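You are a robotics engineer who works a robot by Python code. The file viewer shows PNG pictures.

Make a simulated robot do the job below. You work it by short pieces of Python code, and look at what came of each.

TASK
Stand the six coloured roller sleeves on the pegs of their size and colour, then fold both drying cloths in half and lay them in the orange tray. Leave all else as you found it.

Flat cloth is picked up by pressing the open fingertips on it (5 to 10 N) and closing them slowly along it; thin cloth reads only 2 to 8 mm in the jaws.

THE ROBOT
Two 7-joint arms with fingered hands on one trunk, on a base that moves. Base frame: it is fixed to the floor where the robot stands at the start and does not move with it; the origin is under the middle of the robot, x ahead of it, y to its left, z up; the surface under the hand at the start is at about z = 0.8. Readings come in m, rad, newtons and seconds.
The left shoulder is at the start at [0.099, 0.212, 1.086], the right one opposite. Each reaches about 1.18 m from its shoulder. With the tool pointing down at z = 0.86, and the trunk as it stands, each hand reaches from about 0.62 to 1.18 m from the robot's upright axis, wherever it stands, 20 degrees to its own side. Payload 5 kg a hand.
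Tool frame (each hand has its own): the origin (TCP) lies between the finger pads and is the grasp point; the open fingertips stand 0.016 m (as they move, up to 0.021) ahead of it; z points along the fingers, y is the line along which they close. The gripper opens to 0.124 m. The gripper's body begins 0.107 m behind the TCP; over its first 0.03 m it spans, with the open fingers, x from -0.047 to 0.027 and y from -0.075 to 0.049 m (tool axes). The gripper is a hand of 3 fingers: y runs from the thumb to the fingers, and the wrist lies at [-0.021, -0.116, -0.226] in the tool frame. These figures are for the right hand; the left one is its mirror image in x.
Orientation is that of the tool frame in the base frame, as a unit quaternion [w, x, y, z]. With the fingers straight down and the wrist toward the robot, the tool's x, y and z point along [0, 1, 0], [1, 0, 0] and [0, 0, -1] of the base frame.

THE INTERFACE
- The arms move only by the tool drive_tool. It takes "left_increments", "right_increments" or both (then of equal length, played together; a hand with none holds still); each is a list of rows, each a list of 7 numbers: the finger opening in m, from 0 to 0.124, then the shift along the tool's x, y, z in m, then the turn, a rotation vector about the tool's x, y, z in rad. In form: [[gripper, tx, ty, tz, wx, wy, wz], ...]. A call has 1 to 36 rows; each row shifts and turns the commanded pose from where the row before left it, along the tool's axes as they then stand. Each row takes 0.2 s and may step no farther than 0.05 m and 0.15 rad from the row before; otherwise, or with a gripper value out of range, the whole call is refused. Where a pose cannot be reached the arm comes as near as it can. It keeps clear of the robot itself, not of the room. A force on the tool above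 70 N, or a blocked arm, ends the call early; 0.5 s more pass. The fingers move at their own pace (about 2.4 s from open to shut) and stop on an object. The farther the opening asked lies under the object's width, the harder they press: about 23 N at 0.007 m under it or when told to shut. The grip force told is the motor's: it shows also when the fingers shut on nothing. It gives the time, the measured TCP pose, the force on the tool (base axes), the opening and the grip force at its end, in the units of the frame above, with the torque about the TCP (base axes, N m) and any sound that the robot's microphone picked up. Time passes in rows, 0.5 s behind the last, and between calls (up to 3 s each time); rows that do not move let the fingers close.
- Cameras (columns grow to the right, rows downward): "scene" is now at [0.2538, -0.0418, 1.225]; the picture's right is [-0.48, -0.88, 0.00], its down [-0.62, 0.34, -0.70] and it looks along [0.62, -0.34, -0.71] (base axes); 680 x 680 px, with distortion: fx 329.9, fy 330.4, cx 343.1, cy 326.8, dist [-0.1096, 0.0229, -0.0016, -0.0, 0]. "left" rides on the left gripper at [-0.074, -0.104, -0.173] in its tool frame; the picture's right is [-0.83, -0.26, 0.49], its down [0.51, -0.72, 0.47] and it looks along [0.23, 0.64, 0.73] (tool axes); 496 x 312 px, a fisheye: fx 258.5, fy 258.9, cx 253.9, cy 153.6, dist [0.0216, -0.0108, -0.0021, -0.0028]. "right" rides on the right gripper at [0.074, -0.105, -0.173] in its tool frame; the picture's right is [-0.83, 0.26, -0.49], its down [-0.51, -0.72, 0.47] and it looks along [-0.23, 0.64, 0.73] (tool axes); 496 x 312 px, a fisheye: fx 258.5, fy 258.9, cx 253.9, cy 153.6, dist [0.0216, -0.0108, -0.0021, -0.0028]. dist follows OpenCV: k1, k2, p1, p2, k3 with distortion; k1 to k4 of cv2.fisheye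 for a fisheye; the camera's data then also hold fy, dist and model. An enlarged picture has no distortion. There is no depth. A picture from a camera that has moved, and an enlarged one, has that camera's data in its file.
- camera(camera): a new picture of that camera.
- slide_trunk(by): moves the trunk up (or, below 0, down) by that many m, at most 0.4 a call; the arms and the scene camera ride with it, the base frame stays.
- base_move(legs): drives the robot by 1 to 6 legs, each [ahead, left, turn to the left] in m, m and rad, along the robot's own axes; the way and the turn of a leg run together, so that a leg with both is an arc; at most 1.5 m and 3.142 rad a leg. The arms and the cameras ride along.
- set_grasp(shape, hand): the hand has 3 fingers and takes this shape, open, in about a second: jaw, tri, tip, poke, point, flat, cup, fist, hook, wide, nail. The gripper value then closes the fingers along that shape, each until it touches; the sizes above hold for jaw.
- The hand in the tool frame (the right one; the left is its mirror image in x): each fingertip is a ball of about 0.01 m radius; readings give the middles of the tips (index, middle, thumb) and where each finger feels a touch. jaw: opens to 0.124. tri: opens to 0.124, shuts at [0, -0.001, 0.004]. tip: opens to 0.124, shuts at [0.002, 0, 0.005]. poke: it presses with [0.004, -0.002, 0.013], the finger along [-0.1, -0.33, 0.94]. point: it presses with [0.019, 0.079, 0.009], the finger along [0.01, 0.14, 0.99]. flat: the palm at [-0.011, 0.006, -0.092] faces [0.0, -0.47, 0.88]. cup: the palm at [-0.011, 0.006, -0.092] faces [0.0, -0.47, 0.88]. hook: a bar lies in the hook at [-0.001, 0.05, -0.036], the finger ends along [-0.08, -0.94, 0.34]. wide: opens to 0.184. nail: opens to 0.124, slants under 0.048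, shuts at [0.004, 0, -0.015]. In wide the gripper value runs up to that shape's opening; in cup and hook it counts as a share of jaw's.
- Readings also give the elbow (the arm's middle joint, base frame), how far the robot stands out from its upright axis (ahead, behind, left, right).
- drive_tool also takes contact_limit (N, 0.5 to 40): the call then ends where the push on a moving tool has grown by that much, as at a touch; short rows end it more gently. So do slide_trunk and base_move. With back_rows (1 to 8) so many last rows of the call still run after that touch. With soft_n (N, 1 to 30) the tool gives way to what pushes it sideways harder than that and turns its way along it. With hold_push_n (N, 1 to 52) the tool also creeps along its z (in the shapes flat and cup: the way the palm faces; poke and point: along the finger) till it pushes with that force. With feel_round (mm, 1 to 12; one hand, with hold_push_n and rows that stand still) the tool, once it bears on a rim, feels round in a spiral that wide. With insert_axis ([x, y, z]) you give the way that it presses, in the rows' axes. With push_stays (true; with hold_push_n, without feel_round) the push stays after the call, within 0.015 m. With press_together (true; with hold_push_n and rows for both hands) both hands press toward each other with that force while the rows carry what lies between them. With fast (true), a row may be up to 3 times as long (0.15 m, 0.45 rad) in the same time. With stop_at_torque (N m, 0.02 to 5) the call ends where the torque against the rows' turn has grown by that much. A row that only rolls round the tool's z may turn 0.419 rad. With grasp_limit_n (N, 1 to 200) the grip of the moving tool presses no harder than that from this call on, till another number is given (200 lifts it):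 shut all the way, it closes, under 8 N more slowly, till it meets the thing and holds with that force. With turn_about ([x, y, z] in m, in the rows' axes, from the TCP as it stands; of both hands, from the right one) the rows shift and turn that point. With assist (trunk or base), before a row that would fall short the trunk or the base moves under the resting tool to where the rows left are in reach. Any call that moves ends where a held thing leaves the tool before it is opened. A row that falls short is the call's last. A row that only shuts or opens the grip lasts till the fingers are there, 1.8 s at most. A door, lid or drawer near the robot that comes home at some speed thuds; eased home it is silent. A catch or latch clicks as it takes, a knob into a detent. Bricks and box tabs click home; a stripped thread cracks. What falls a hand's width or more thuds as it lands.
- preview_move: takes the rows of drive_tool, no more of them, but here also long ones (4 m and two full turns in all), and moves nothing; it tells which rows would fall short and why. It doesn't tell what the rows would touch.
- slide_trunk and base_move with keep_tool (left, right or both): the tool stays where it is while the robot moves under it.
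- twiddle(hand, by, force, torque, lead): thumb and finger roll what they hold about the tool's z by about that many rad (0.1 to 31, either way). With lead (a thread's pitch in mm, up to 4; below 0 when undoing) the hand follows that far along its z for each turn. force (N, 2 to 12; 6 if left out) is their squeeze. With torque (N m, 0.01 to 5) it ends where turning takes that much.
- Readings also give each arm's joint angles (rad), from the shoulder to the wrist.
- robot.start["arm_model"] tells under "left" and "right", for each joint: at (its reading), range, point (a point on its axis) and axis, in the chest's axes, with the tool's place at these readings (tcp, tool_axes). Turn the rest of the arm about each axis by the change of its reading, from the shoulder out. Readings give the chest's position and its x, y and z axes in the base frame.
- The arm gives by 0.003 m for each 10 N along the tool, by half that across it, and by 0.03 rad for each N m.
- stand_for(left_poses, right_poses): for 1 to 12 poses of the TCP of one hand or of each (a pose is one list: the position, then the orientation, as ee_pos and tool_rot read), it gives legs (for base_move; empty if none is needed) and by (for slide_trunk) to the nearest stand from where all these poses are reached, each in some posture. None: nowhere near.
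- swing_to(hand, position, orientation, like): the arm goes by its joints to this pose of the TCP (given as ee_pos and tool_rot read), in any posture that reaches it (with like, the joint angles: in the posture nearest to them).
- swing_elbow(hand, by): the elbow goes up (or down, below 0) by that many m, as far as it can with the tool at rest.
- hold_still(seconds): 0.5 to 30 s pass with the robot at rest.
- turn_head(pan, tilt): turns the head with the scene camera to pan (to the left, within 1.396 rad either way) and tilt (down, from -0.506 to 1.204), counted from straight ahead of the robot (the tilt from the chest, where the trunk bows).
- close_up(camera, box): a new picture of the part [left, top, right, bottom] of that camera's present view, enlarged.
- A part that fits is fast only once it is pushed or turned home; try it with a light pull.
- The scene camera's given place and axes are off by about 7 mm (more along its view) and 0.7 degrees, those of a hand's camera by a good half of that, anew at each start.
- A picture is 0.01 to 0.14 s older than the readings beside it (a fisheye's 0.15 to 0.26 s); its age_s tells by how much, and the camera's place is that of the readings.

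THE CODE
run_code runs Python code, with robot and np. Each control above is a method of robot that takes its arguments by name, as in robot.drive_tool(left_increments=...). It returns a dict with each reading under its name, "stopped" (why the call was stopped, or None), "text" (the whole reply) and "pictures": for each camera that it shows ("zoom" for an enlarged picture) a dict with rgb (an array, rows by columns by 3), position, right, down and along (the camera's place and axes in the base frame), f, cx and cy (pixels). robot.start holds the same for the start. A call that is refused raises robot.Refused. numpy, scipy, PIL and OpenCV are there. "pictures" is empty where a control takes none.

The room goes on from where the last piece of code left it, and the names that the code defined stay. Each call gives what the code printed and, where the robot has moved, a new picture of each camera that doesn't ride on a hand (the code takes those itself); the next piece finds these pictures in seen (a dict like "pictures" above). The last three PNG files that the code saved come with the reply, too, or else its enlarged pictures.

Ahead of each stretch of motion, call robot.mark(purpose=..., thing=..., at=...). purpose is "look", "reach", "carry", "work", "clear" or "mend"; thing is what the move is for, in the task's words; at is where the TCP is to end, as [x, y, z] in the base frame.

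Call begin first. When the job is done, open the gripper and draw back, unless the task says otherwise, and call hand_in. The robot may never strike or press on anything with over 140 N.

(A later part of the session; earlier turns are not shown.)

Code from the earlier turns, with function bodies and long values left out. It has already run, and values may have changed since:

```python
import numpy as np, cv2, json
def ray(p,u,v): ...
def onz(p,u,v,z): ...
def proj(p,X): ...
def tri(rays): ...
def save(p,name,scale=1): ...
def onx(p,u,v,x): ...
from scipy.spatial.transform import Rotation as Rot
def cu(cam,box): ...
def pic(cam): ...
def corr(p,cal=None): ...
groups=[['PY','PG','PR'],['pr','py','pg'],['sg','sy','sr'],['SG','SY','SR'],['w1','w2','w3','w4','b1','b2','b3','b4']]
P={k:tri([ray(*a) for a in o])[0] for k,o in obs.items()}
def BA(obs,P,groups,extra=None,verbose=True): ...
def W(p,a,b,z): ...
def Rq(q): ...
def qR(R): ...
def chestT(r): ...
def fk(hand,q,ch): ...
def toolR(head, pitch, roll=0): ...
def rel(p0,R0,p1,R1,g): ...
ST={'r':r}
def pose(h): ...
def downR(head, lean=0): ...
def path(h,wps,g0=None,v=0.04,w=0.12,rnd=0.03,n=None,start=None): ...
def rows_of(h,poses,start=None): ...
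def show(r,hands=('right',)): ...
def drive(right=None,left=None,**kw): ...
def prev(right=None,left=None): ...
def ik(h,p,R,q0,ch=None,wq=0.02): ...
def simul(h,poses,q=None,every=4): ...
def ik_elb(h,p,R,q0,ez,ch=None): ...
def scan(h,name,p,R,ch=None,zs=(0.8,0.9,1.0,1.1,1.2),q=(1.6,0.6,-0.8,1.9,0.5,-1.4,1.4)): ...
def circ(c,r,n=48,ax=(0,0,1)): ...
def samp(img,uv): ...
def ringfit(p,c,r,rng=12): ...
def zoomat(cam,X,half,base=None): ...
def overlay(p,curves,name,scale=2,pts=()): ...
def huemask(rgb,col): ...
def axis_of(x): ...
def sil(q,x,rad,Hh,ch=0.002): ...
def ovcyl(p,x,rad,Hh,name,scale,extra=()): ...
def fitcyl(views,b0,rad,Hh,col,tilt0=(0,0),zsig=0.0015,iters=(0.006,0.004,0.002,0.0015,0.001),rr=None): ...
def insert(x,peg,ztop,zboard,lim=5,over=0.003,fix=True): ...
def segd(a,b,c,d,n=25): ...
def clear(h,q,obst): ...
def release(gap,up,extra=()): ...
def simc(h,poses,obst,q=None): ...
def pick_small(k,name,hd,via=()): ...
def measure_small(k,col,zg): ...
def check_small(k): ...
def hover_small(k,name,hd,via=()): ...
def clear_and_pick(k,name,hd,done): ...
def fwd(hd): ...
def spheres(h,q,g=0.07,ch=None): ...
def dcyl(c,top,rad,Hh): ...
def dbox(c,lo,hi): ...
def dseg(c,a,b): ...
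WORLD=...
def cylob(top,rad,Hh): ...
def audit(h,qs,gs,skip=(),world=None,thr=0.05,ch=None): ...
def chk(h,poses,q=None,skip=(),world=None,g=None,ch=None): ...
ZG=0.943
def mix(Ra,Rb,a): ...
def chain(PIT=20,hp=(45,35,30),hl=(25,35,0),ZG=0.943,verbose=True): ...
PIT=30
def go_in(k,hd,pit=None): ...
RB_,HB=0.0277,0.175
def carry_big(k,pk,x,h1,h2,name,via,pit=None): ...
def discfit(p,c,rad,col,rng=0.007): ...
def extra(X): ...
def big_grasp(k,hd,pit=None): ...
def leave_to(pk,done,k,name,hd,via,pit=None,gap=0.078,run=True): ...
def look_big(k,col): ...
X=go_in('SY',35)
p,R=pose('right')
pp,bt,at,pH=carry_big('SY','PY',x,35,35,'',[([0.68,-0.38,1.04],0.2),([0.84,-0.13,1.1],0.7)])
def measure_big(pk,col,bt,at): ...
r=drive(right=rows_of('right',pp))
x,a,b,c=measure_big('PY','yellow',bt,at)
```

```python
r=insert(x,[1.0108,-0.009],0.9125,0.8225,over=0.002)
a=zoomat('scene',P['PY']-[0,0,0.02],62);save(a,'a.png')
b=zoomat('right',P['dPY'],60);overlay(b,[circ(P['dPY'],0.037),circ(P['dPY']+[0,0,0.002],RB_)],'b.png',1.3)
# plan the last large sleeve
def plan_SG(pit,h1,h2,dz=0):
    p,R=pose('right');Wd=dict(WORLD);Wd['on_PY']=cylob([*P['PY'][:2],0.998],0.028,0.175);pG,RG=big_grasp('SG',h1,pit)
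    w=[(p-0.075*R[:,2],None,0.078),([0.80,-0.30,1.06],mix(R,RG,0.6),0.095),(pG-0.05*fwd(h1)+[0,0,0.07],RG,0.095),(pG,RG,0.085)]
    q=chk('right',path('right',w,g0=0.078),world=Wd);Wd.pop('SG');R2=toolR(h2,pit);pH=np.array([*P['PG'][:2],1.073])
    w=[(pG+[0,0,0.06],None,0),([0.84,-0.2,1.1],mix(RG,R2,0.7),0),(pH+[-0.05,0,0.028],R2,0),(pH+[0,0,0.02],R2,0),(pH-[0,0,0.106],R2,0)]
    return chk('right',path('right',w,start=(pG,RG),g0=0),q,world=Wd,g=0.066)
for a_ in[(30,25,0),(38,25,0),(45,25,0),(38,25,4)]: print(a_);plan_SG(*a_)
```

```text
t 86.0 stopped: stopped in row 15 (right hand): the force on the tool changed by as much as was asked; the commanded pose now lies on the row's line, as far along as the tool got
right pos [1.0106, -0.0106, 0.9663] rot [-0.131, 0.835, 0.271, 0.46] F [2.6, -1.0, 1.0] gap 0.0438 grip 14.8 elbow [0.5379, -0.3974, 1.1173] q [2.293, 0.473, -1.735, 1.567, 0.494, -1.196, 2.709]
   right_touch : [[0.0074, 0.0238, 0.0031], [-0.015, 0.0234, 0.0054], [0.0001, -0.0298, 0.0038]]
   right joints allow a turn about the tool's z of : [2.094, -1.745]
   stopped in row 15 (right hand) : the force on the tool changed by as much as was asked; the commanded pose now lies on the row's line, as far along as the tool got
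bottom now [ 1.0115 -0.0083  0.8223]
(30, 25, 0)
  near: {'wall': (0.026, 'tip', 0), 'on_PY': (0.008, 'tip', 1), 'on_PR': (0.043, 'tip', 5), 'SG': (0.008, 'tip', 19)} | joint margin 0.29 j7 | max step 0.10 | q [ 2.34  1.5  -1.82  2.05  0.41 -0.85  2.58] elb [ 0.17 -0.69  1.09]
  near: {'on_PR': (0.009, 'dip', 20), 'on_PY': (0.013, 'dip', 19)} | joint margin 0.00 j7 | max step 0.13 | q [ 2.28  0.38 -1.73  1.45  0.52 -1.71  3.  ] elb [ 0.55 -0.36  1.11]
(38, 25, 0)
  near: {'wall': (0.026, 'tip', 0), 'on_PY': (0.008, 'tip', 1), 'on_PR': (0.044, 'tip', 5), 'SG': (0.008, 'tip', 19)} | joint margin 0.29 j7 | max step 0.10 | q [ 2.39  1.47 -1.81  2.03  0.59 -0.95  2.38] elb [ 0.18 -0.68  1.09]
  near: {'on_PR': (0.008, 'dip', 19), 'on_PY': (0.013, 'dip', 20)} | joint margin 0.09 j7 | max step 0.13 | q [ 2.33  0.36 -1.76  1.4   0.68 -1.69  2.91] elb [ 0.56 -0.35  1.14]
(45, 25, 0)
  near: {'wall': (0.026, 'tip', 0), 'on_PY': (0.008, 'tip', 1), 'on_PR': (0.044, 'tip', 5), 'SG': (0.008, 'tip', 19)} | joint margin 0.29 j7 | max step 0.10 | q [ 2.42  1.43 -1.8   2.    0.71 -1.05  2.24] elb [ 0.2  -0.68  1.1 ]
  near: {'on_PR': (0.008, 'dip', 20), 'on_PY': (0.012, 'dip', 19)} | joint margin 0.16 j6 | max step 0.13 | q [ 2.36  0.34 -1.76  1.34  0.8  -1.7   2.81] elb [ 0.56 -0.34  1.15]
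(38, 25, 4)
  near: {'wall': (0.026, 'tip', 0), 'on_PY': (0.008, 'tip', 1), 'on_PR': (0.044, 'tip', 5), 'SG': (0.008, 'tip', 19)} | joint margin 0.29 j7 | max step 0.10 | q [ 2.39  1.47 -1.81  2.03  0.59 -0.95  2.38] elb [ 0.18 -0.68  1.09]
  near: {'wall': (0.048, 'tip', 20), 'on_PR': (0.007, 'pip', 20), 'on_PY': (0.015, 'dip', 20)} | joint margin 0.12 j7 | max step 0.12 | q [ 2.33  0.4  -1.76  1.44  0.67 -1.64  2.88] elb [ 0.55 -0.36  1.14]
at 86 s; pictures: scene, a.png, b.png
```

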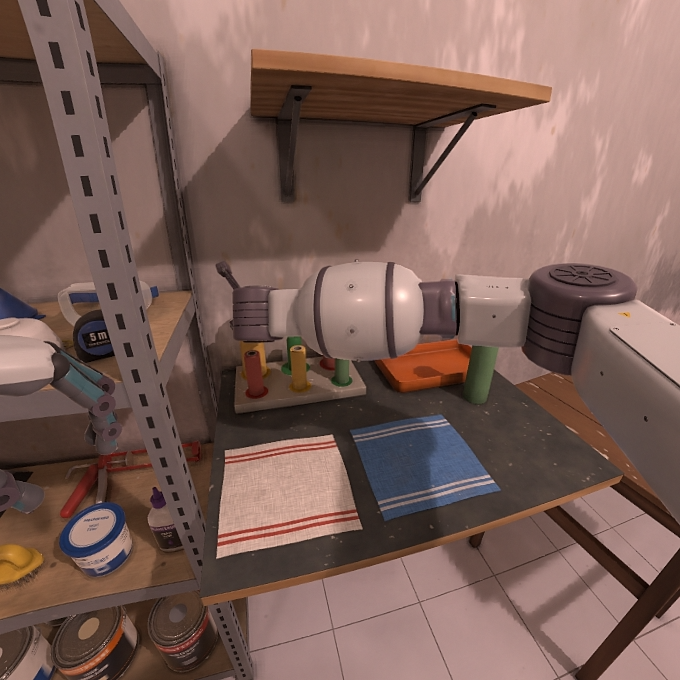

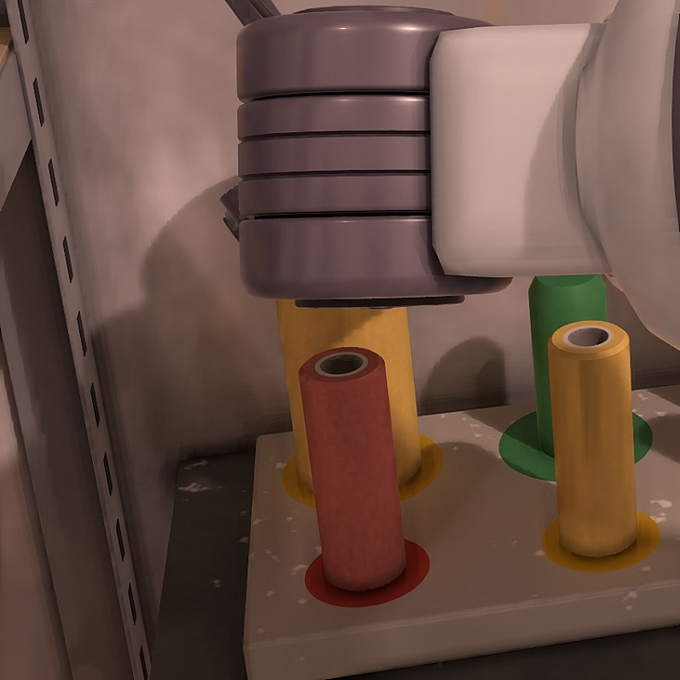

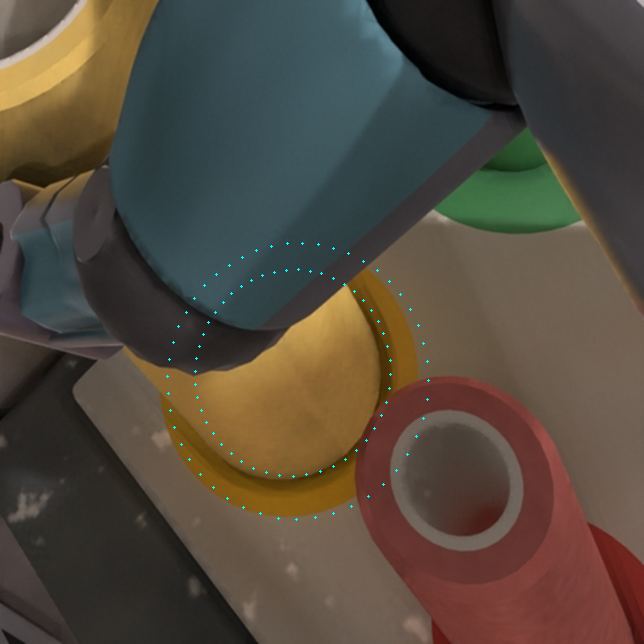

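```python
ZG=0.951
r=leave_to('PY','large yellow roller sleeve','SG','large green roller sleeve',25,[([0.80,-0.30,1.06],0.6)],pit=42)
x=look_big('SG','green')
```

```text
near: {'wall': (0.026, 'tip', 0), 'on_PY': (0.008, 'tip', 1), 'on_PR': (0.043, 'tip', 5), 'SG': (0.031, 'tip', 15)} | joint margin 0.29 j7 | max step 0.09 | q [ 2.51  1.55 -1.72  2.08  0.82 -1.1   2.12] elb [ 0.14 -0.69  1.09]
every row is in reach
right fingertips at the last pose, as now bent (base frame): [[0.772, -0.548, 1.025], [0.758, -0.555, 1.008], [0.739, -0.489, 1.02]]
t 87.6 stopped: None
right pos [1.0102, -0.0104, 0.966] rot [-0.132, 0.836, 0.271, 0.459] F [0.1, -0.2, 0.0] gap 0.0773 grip 0.1 elbow [0.5379, -0.3974, 1.1173] q [2.293, 0.473, -1.733, 1.567, 0.497, -1.196, 2.707]
   left_mean force : [-0.11, -0.09, 0.06]
   right_mean force : [0.59, -0.77, 0.64]
   right joints allow a turn about the tool's z of : [2.094, -1.745]
t 91.5 stopped: None
right pos [0.7506, -0.5246, 1.0203] rot [-0.089, 0.891, 0.197, 0.4] F [0.1, -0.6, 0.6] gap 0.095 grip 0.1 elbow [0.1431, -0.6884, 1.0871] q [2.47, 1.555, -1.669, 2.084, 0.826, -1.101, 2.119]
   right joints allow a turn about the tool's z of : [1.396, -1.047]
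inliers [[7, 0, 40], [44, 15, 35]] bottom [ 0.7986 -0.5023  0.7969] tilt deg [ 0.4104 -0.1744]
was [ 0.7962 -0.5009  0.9733]
at 91 s; pictures: scene, a.png, b.png
```

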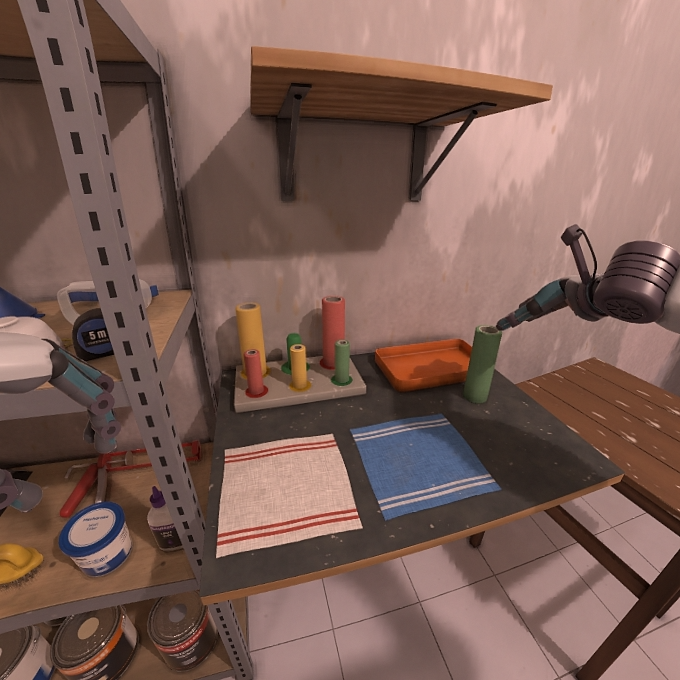

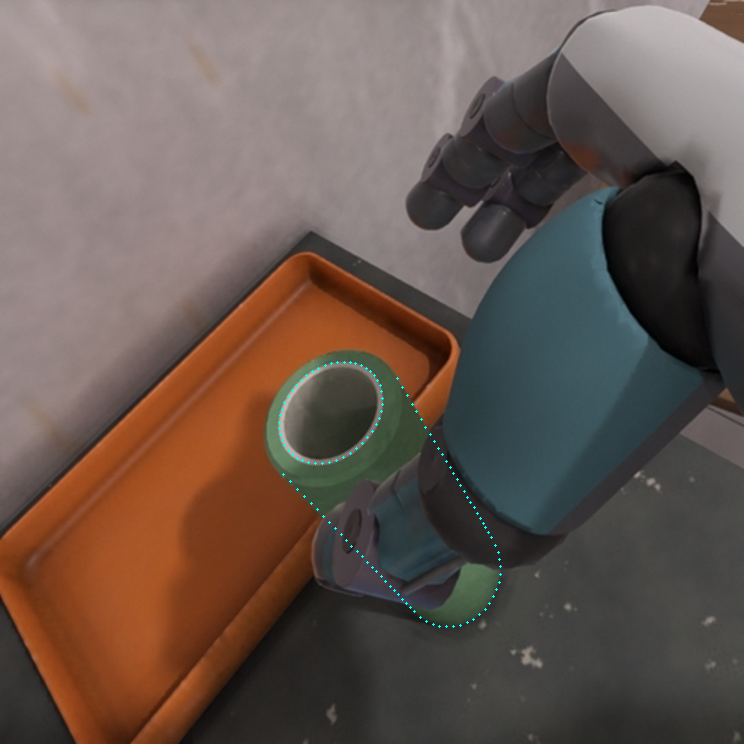

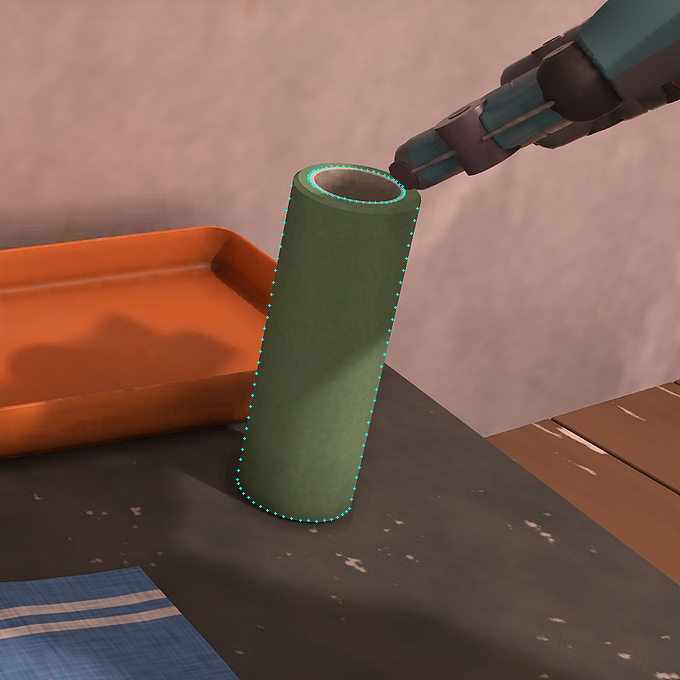

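```python
P['SG']=np.array([0.7988,-0.5018,0.9722]);Tray_a=a
X=go_in('SG',25,42);p,R=pose('right')
assert abs((X-p)@fwd(25))<0.006 and abs((X-p)@R[:,1]+0.003)<0.005
r=drive(right=[[0.0,0,0,0,0,0,0]],grasp_limit_n=15);print(r['right_fingertips'])
x=look_big('SG','green')
pp,bt,at,pH=carry_big('SG','PG',x,25,0,'',[([0.80,-0.38,1.05],0.25),([0.85,-0.15,1.11],0.8)],pit=42);print(len(pp),bt,at)
prev(right=rows_of('right',pp))
```

```text
t 93.0 stopped: None
right pos [0.7994, -0.5069, 0.9512] rot [-0.087, 0.893, 0.198, 0.394] F [-0.3, 0.1, 0.4] gap 0.0833 grip 0.1 elbow [0.1926, -0.6819, 1.0935] q [2.34, 1.447, -1.719, 2.009, 0.679, -1.025, 2.267]
   right joints allow a turn about the tool's z of : [1.396, -1.222]
ring [0.6819 1.4654] 131.7826808277462 [ 0.7984 -0.5016  0.9722] fwd 0.0013107841005461935 y -0.00526307969261482
t 94.9 stopped: None
right pos [0.7995, -0.5069, 0.9514] rot [-0.086, 0.893, 0.198, 0.395] F [-0.2, 0.7, -0.4] gap 0.0468 grip 15.9 elbow [0.1926, -0.6819, 1.0935] q [2.34, 1.447, -1.719, 2.009, 0.677, -1.025, 2.267]
   left_mean force : [0.05, 0.0, -0.05]
   right_mean force : [-0.04, 0.09, 0.12]
   right_touch : [[0.006, 0.0235, 0.0016], [-0.0143, 0.024, 0.0062], [-0.0014, -0.0287, 0.0021]]
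   right joints allow a turn about the tool's z of : [1.396, -1.222]
[[0.0083, 0.0302, 0.0048], [-0.015, 0.0316, 0.0054], [-0.0002, -0.0377, 0.0023]]
inliers [[7, 4, 27], [41, 19, 22]] bottom [ 0.7961 -0.5001  0.7991] tilt deg [ 0.59   -1.4971]
was [ 0.7988 -0.5018  0.9722]
  near: {} | joint margin 0.07 j6 | max step 0.13 | q [ 2.43  0.34 -1.66  1.33  0.77 -1.77  2.7 ] elb [ 0.55 -0.34  1.19]
   sleeve to on_py 0.035
19 [-0.1128 -0.008   0.1024] [ 0.738   0.0308 -0.6741]
every row is in reach
right fingertips at the last pose, as now bent (base frame): [[1.016, -0.143, 1.085], [1.001, -0.145, 1.068], [1.009, -0.076, 1.079]]
at 95 s; pictures: scene, a.png, b.png
```

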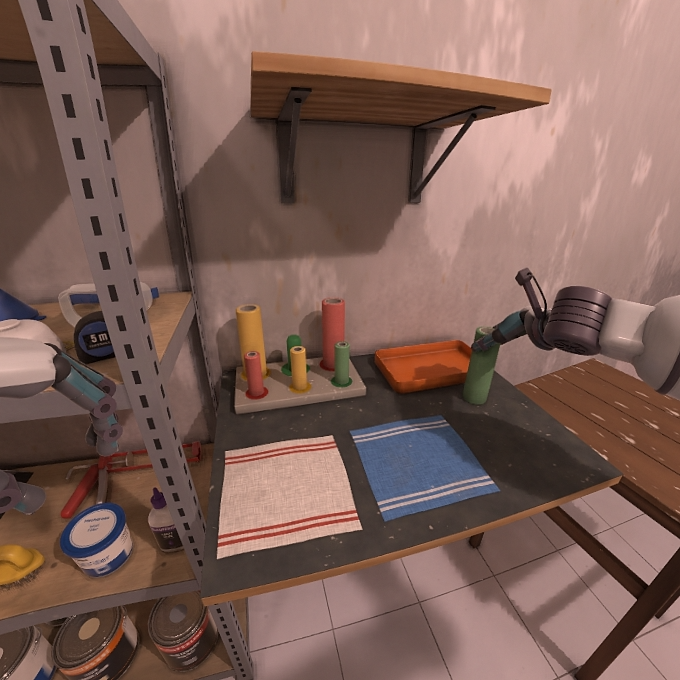

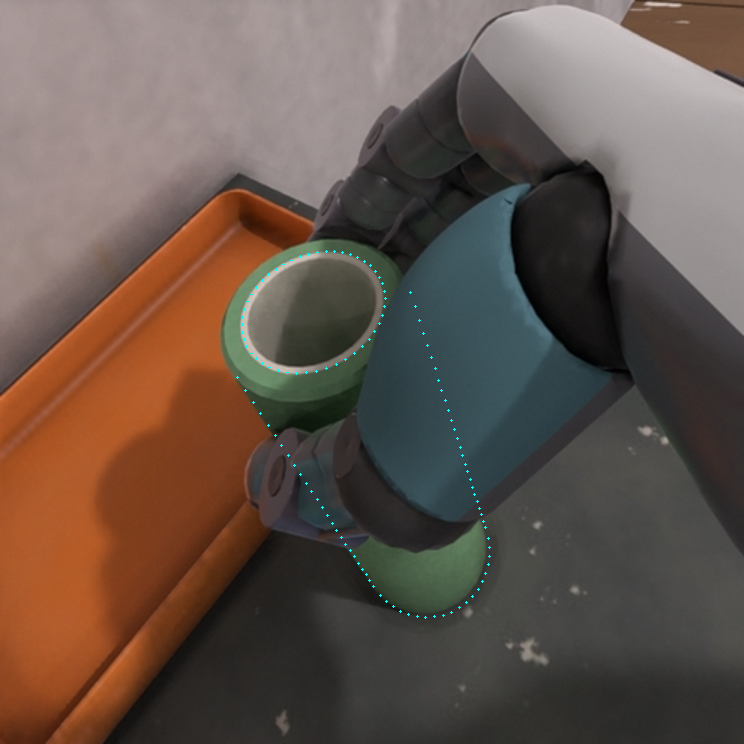

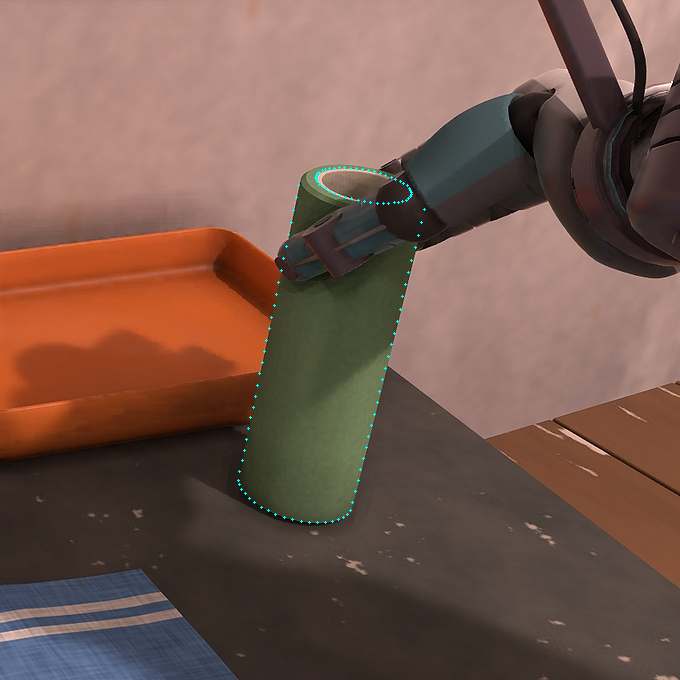

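```python
robot.mark(purpose='carry',thing='large green roller sleeve to the large green peg',at=(pH-[0,0,0.107]).tolist())
r=drive(right=rows_of('right',pp))
x,a,b,c=measure_big('PG','green',bt,at)
```

```text
t 99.2 stopped: None
right pos [1.0078, -0.1144, 1.0818] rot [0.012, 0.914, 0.006, 0.405] F [-0.1, -0.2, -0.8] gap 0.0439 grip 14.6 elbow [0.547, -0.3369, 1.1971] q [2.466, 0.34, -1.707, 1.325, 0.806, -1.752, 2.71]
   right_touch : [[0.0071, 0.0225, 0.0023], [-0.0157, 0.024, 0.006], [-0.0012, -0.0274, 0.003]]
   right joints allow a turn about the tool's z of : [0.698, -6.283]
inliers [[12, 17, 14], [10, 14, 0], [37, 1, 0]] bottom [ 1.0063 -0.1098  0.9385] tilt deg [-1.9814  0.2933]
peg [ 1.007  -0.109   0.9123] disc (array([263.5108, 371.5144]), array([ 1.0075, -0.1115,  0.8229]), np.float64(0.03691252383457408), np.int64(48))
at 99 s; pictures: scene, a.png, b.png
```

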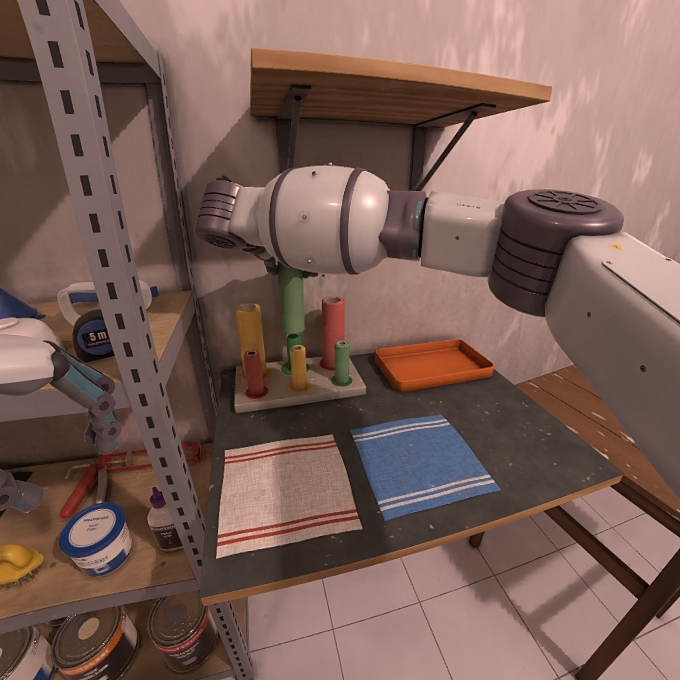

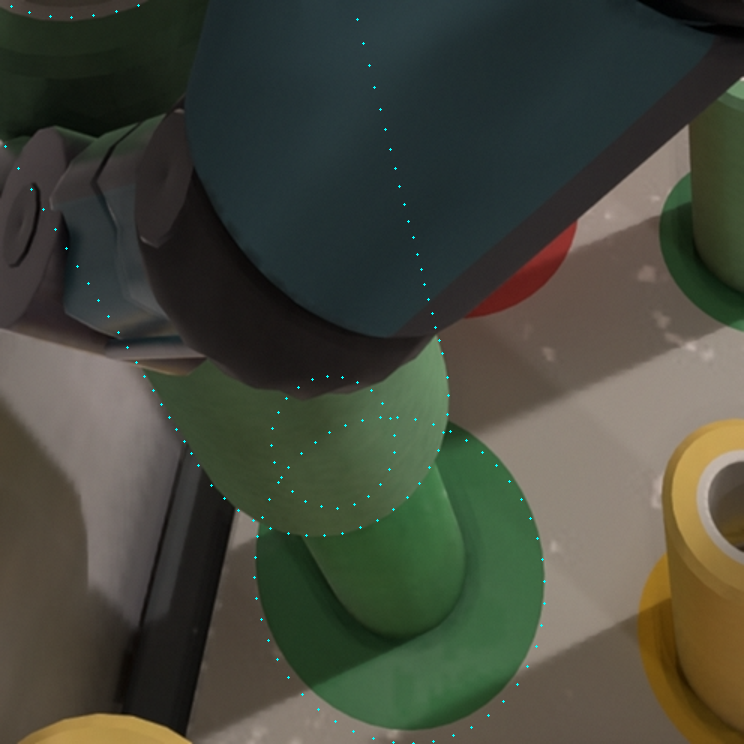

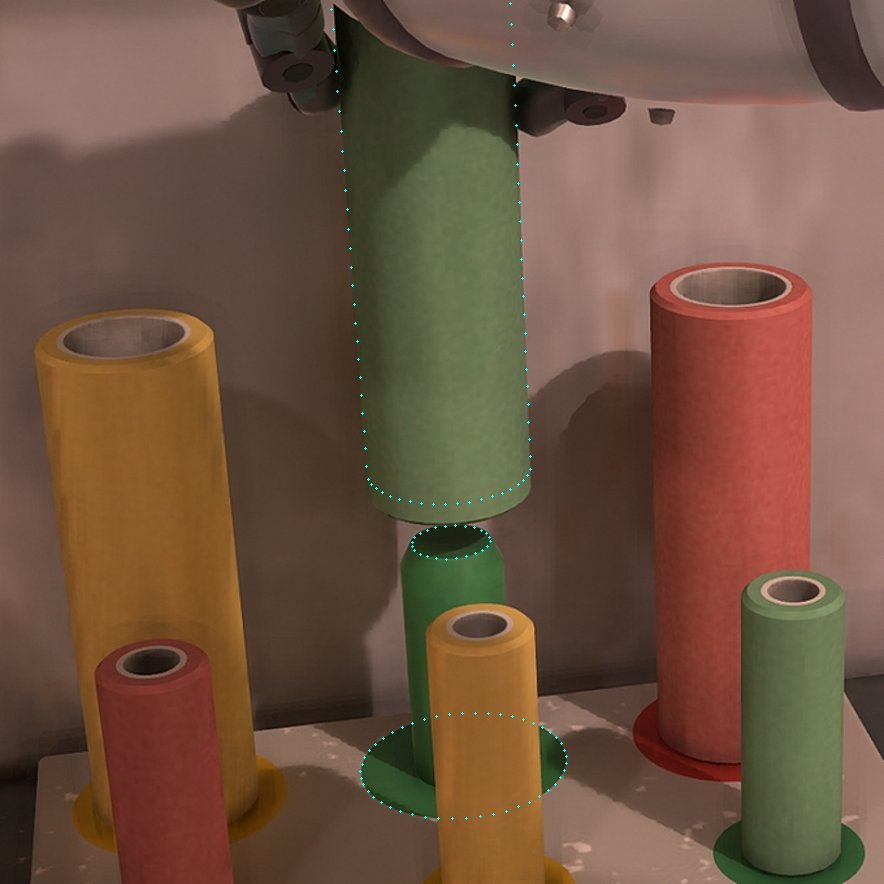

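```python
p,R=pose('right');print(p+R@bt)
x=fitcyl([a,c,b],np.array([1.009,-0.11,0.930]),RB_,HB,'green',tilt0=(-0.03,0),rr=0.0202,zsig=0.0006,iters=(0.003,0.002,0.0015,0.001))
ex=[circ(P['PG'],0.0135,24),circ(P['dPG'],0.037)]
ovcyl(c,x,RB_,HB,'a.png',1.5,ex);ovcyl(b,x,RB_,HB,'b.png',1.3,ex);ovcyl(a,x,RB_,HB,'c.png',1.5,ex)
```

```text
[ 1.0079 -0.1105  0.9293]
inliers [[10, 16, 2], [9, 15, 0], [14, 12, 0]] bottom [ 1.0077 -0.1117  0.9316] tilt deg [-2.7876  1.4035]
at 99 s; pictures: a.png, b.png, c.png
```

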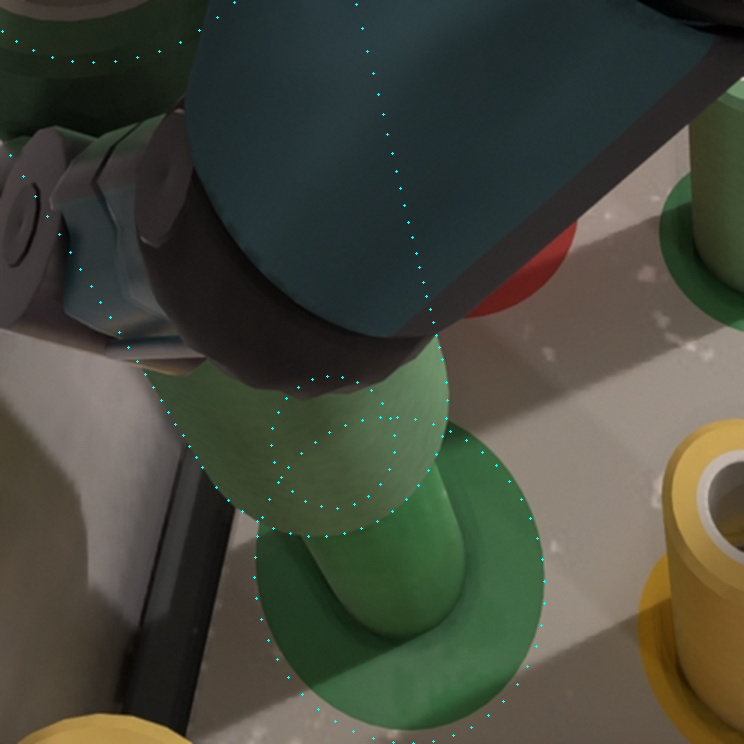

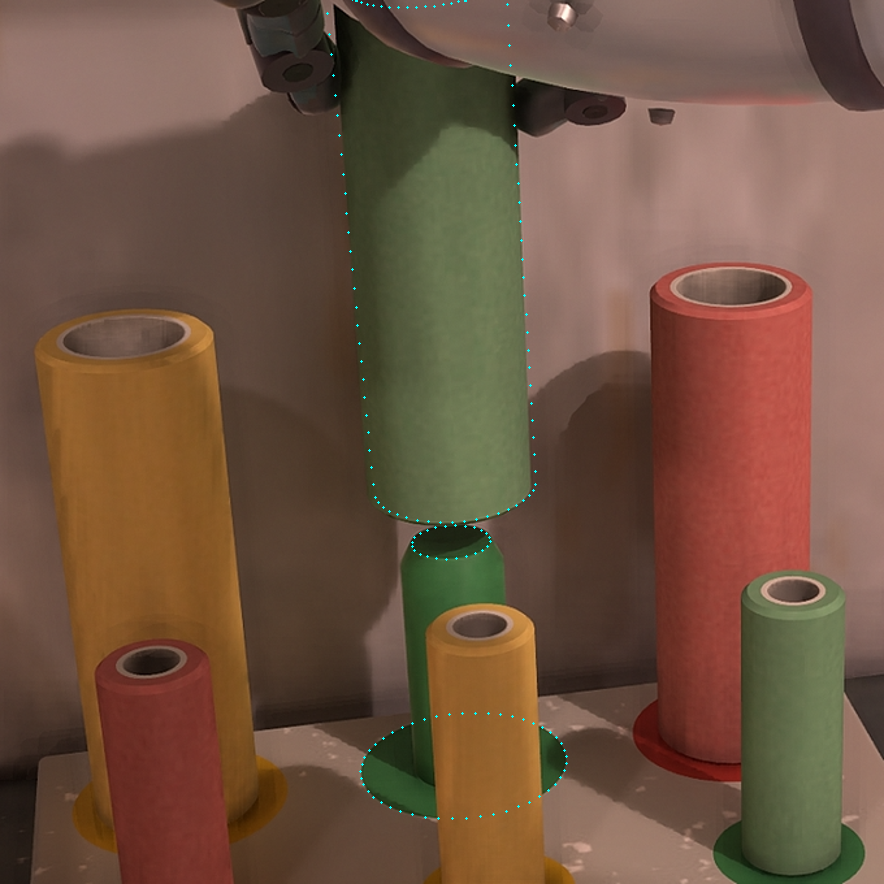

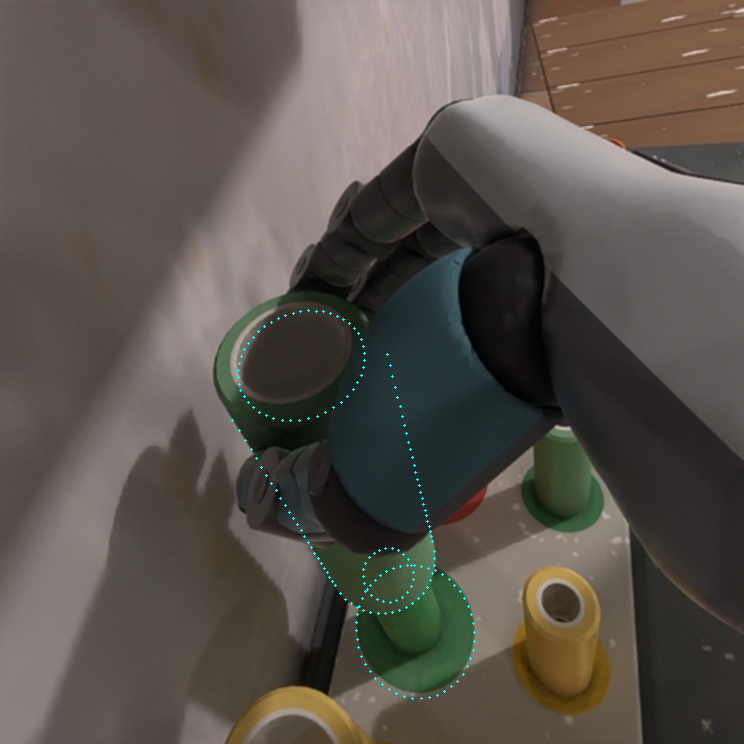

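```python
cc,d,sc=ringfit(a,x[:3]+axis_of(x)*HB,0.0198,16);top=onz(corr(a),*cc,0.9305+0.1745);print(d,sc,top)
x2=np.r_[1.0078,-0.1115,0.9305,(top[0]-1.0078)/0.175,(top[1]+0.1115)/0.175];print(np.degrees(x2[3:]))
assert np.abs(np.degrees(x2[3:])).max()<2.5
r=insert(x2,[1.0075,-0.1117],0.9125,0.8225,over=0.002)
a=zoomat('scene',P['PG']-[0,0,0.02],62);save(a,'a.png')
b=zoomat('right',P['dPG']+[0,0,0.08],110);overlay(b,[circ(P['dPG'],0.037),circ(P['dPG']+[0,0,0.002],RB_)],'b.png',1.5)
```

```text
[-6.1506 -7.96  ] 49.198729681216896 [ 1.0046 -0.1129  1.105 ]
[-1.0627 -0.4475]
t 104.0 stopped: None
right pos [1.0093, -0.1112, 0.9738] rot [0.014, 0.917, 0.006, 0.399] F [-0.2, -0.5, 2.3] gap 0.0443 grip 15.0 elbow [0.5584, -0.338, 1.1482] q [2.36, 0.339, -1.77, 1.349, 0.759, -1.703, 2.815]
   right_touch : [[0.0051, 0.0224, 0.003], [-0.0136, 0.0238, 0.0058], [-0.0014, -0.0292, 0.0034]]
   right joints allow a turn about the tool's z of : [0.698, -6.283]
bottom now [ 1.0065 -0.1095  0.8225]
at 104 s; pictures: scene, a.png, b.png
```

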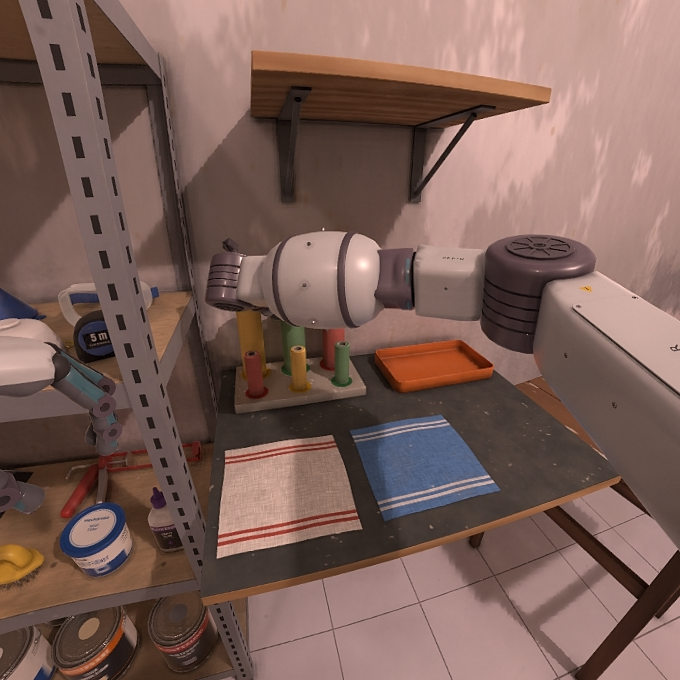

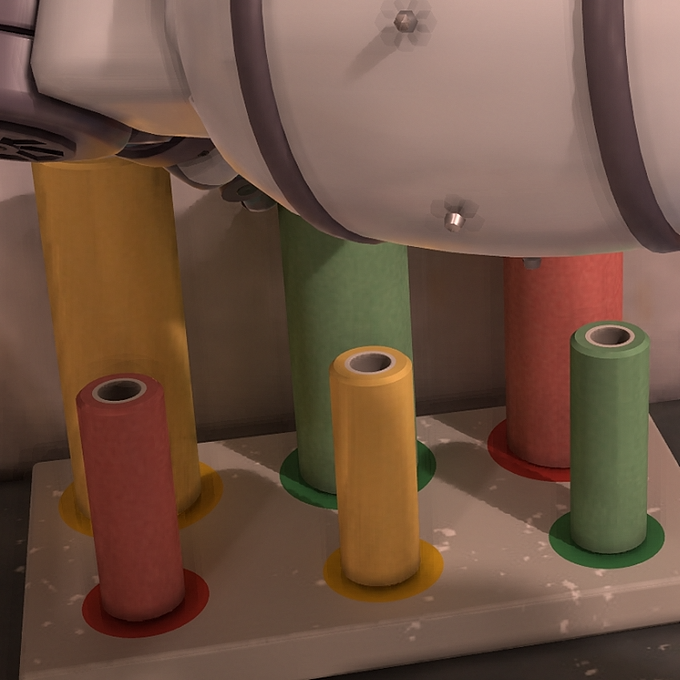

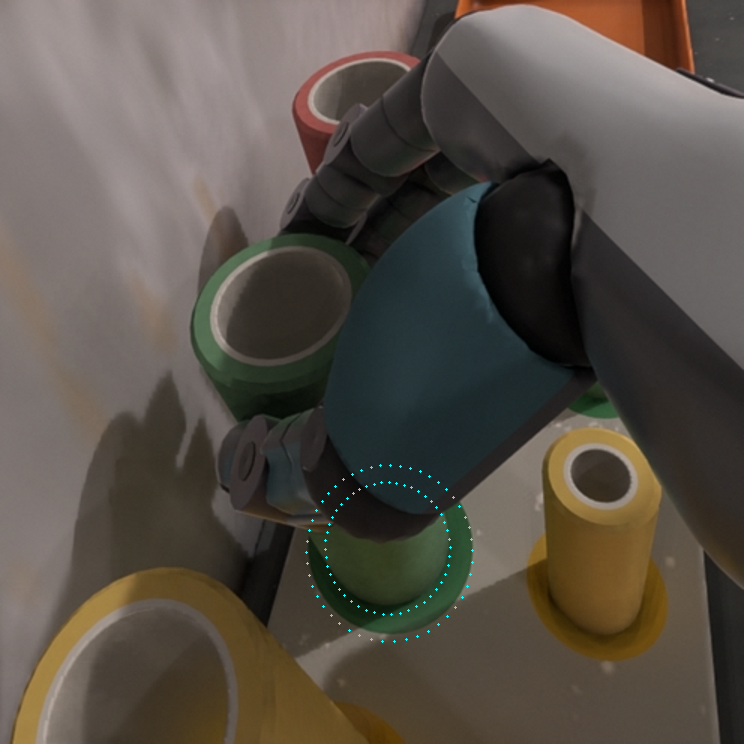

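```python
WORLD['on_PG']=cylob([*P['PG'][:2],0.998],0.028,0.175)
T1=zoomat('scene',[0.95,-0.475,0.81],68)
def rect(c,hx,hy,ang,z,n=30):
    ca,sa=np.cos(np.radians(ang)),np.sin(np.radians(ang));t=np.linspace(-1,1,n);pts=np.r_[np.c_[t*hx,t*0+hy],np.c_[t*hx,t*0-hy],np.c_[t*0+hx,t*hy],np.c_[t*0-hx,t*hy]]
    return np.c_[c[0]+pts[:,0]*ca-pts[:,1]*sa,c[1]+pts[:,0]*sa+pts[:,1]*ca,np.full(len(pts),z)]
overlay(T1,[rect((0.948,-0.472),0.085,0.14,-2.3,0.829)],'a.png',1.4)
overlay(Tray_a,[rect((0.948,-0.472),0.085,0.14,-2.3,0.829)],'b.png',1.6)
def lR(head,lean=0): return downR(head,lean)
SH=np.array([0,-0.25,0]);ch0=chestT(ST['r']);ch1=(ch0[0]+SH,ch0[1])
p,R=pose('right')
ppW=path('right',[(p-0.085*R[:,2],None,0.068),([0.80,-0.11,1.05],mix(R,downR(18),0.5),0.055),([0.68,-0.11,1.0],downR(18),0.046)],g0=0.068)
qr=chk('right',ppW);ql=np.array(ST['r']['left_joint angles'])
def both(name,qr,ql,wr,wl,sr,sl,ch):
    print(name)
    a=path('right',wr,start=sr,g0=0.045);b=path('left',wl,start=sl,g0=0.045)
    return chk('right',a,qr,ch=ch,skip=('table',)),chk('left',b,ql,ch=ch,skip=('table',)),a[-1][:2],b[-1][:2]
sr_=(ppW[-1][0]+SH,ppW[-1][1]);sl_=(pose('left')[0]+SH,pose('left')[1])
HR,HL=downR(18),downR(-22)
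st=both('blue',qr,ql,[([0.661,-0.359,0.9],HR,None),([0.661,-0.359,0.814],HR,None)],[([0.667,-0.207,0.9],HL,None),([0.667,-0.207,0.814],HL,None)],sr_,sl_,ch1)
def lean(R,a): return Rot.from_rotvec([0,-np.radians(a),0]).as_matrix()@R
tr=lambda y,H:[([0.665,y+0.19,0.94],H,0),([0.85,y,0.94],lean(H,15),0),([1.0,y,0.93],lean(H,25),0),([1.0,y,0.89],None,0),([0.92,y,0.822],None,0)]
st=both('tray',st[0],st[1],tr(-0.549,HR),tr(-0.397,HL),st[2],st[3],ch1)
st=both('white',st[0],st[1],[([0.88,-0.549,0.92],None,0.045),([0.666,-0.113,0.9],HR,None),([0.666,-0.113,0.814],HR,None)],[([0.88,-0.397,0.92],None,0.045),([0.70,-0.1,0.92],HL,None),([0.672,0.039,0.9],HL,None),([0.672,0.039,0.814],HL,None)],st[2],st[3],ch1)
```

```text
near: {'wall': (0.048, 'tip', 0), 'on_PR': (0.007, 'dip', 0), 'on_PG': (0.002, 'tip', 1), 'on_PY': (0.011, 'dip', 0)} | joint margin 0.16 j7 | max step 0.13 | q [ 2.66  0.91 -1.77  2.15  1.36 -1.18  1.01] elb [ 0.39 -0.57  1.22]
blue
  near: {} | joint margin 0.26 j4 | max step 0.09 | q [ 2.4   0.92 -1.91  2.25  0.93 -1.06  1.22] elb [ 0.41 -0.82  1.14]
  near: {} | joint margin 0.07 j4 | max step 0.11 | q [ 1.8   0.77 -1.22  2.2   0.84 -1.41  0.96] elb [0.44 0.27 0.95]
tray
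  near: {'wall': (0.036, 'pip', 15)} | joint margin 0.26 j4 | max step 0.12 | q [ 2.18  1.03 -1.75  1.72  0.63 -0.54  0.92] elb [ 0.37 -0.85  1.07]
  near: {'rack': (0.047, 'elbow', 10), 'wall': (0.041, 'pip', 15)} | joint margin 0.31 j4 | max step 0.10 | q [ 1.89  0.29 -1.35  1.55  0.34 -1.1   0.95] elb [0.55 0.07 0.95]
white
  near: {} | joint margin 0.43 j4 | max step 0.07 | q [ 2.27  0.38 -1.74  2.02  0.91 -1.3   1.47] elb [ 0.56 -0.61  1.11]
  near: {'rack': (0.025, 'palm', 19)} | joint margin 0.34 j4 | max step 0.09 | q [ 1.73  1.28 -1.14  2.16  1.13 -1.05  0.55] elb [0.26 0.41 1.02]
at 104 s; pictures: a.png, b.png
```

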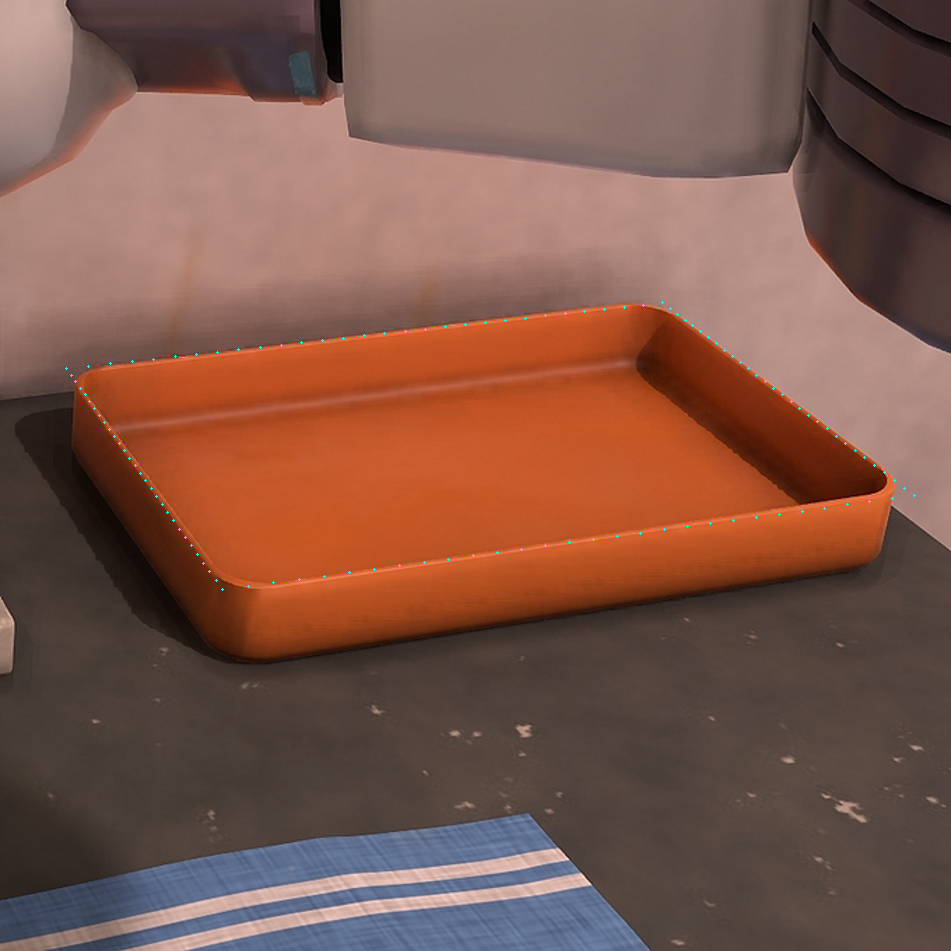

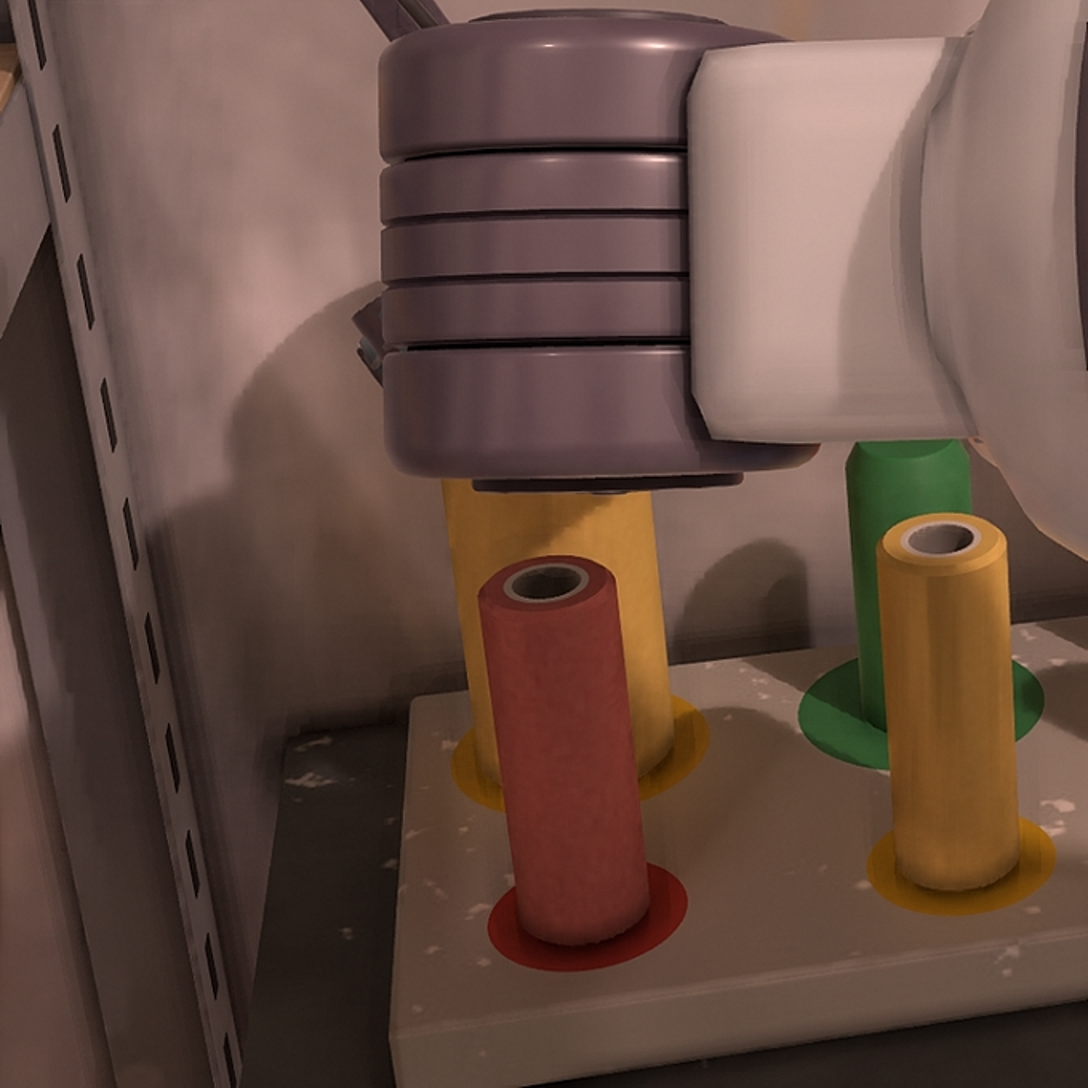

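```python
p,R=pose('right')
robot.mark(purpose='clear',thing='large green roller sleeve',at=[0.68,-0.09,1.0])
drive(right=[[0.07,0,0,0,0,0,0]])
p,R=pose('right')
ppW=path('right',[(p-0.085*R[:,2],None,0.07),([0.80,-0.10,1.05],mix(R,HR,0.5),0.055),([0.68,-0.085,1.0],HR,0.046)],g0=0.07)
r=drive(right=rows_of('right',ppW));assert not r['stopped']
robot.mark(purpose='reach',thing='blue drying cloth',at=[0.661,-0.359,0.814])
r=robot.base_move(legs=[[0,-0.28,0]]);ST['r']=r;show(r,('right','left'));print(r['robot x, y, heading'])
r=robot.turn_head(pan=0.0,tilt=0.68);ST['r']=r
```

```text
t 105.4 stopped: None
right pos [1.0095, -0.1107, 0.9703] rot [0.014, 0.917, 0.007, 0.398] F [0.1, -0.6, -0.3] gap 0.0697 grip 0.1 elbow [0.5586, -0.3371, 1.1483] q [2.358, 0.34, -1.772, 1.351, 0.757, -1.703, 2.817]
   left_mean force : [0.11, 0.22, -0.1]
   right_mean force : [-0.17, -0.28, 2.08]
   right joints allow a turn about the tool's z of : [0.698, -6.283]
t 110.0 stopped: None
right pos [0.6814, -0.0855, 1.004] rot [-0.002, 0.59, 0.807, -0.001] F [0.2, -0.4, 0.0] gap 0.0465 grip 0.0 elbow [0.4105, -0.5513, 1.2178] q [2.623, 0.86, -1.721, 2.142, 1.344, -1.213, 1.054]
   right joints allow a turn about the tool's z of : [2.269, -3.665]
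t 112.9 stopped: None
right pos [0.679, -0.3705, 1.0034] rot [-0.001, 0.592, 0.806, 0.0] F [-0.1, -0.8, -0.6] gap 0.0465 grip 0.0 elbow [0.4073, -0.8351, 1.2196] q [2.623, 0.86, -1.721, 2.142, 1.344, -1.213, 1.054]
left pos [0.541, -0.1157, 1.0286] rot [0.081, 0.92, 0.381, 0.036] F [-0.4, 0.1, 0.3] gap 0.0498 grip 0.1 elbow [0.2684, 0.378, 1.0632] q [1.918, 1.267, -0.824, 2.44, 1.56, -1.18, 0.422]
[-0.0008, -0.2818, -0.006]
at 114 s; pictures: scene
```

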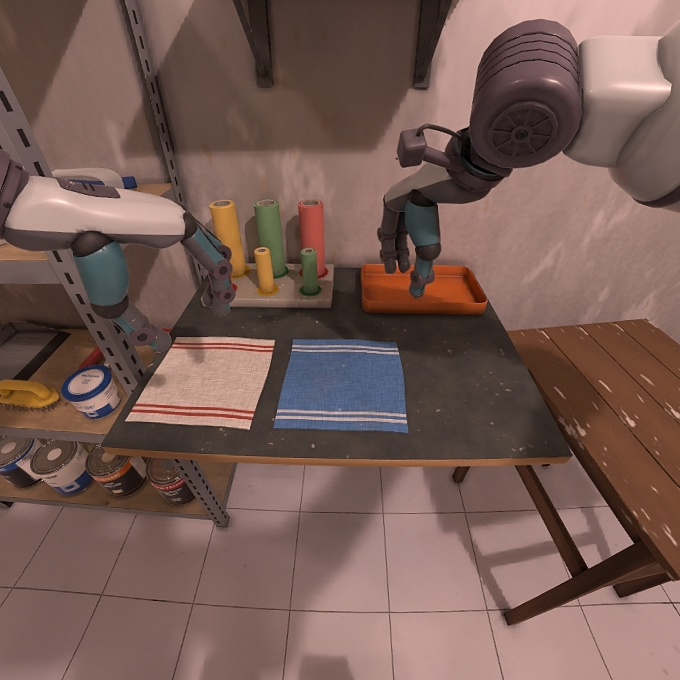

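```python
C1=cu('scene',[260,310,420,470])
overlay(C1,[],'a.png',1.4,pts=[P[k] for k in groups[4]])
C2=cu('scene',[115,185,500,450])
overlay(C2,[rect((0.948,-0.472),0.085,0.14,-2.3,0.829)]+[circ([*P[k][:2],0.9975],0.02,16) for k in('PY','PG','PR')],'b.png',1.5,pts=[P[k] for k in groups[4]])
Rr=pic('right');overlay(Rr,[rect((0.948,-0.472),0.085,0.14,-2.3,0.829)],'c.png',2,pts=[P[k] for k in groups[4]])
```

```text
at 114 s; pictures: a.png, b.png, c.png
```

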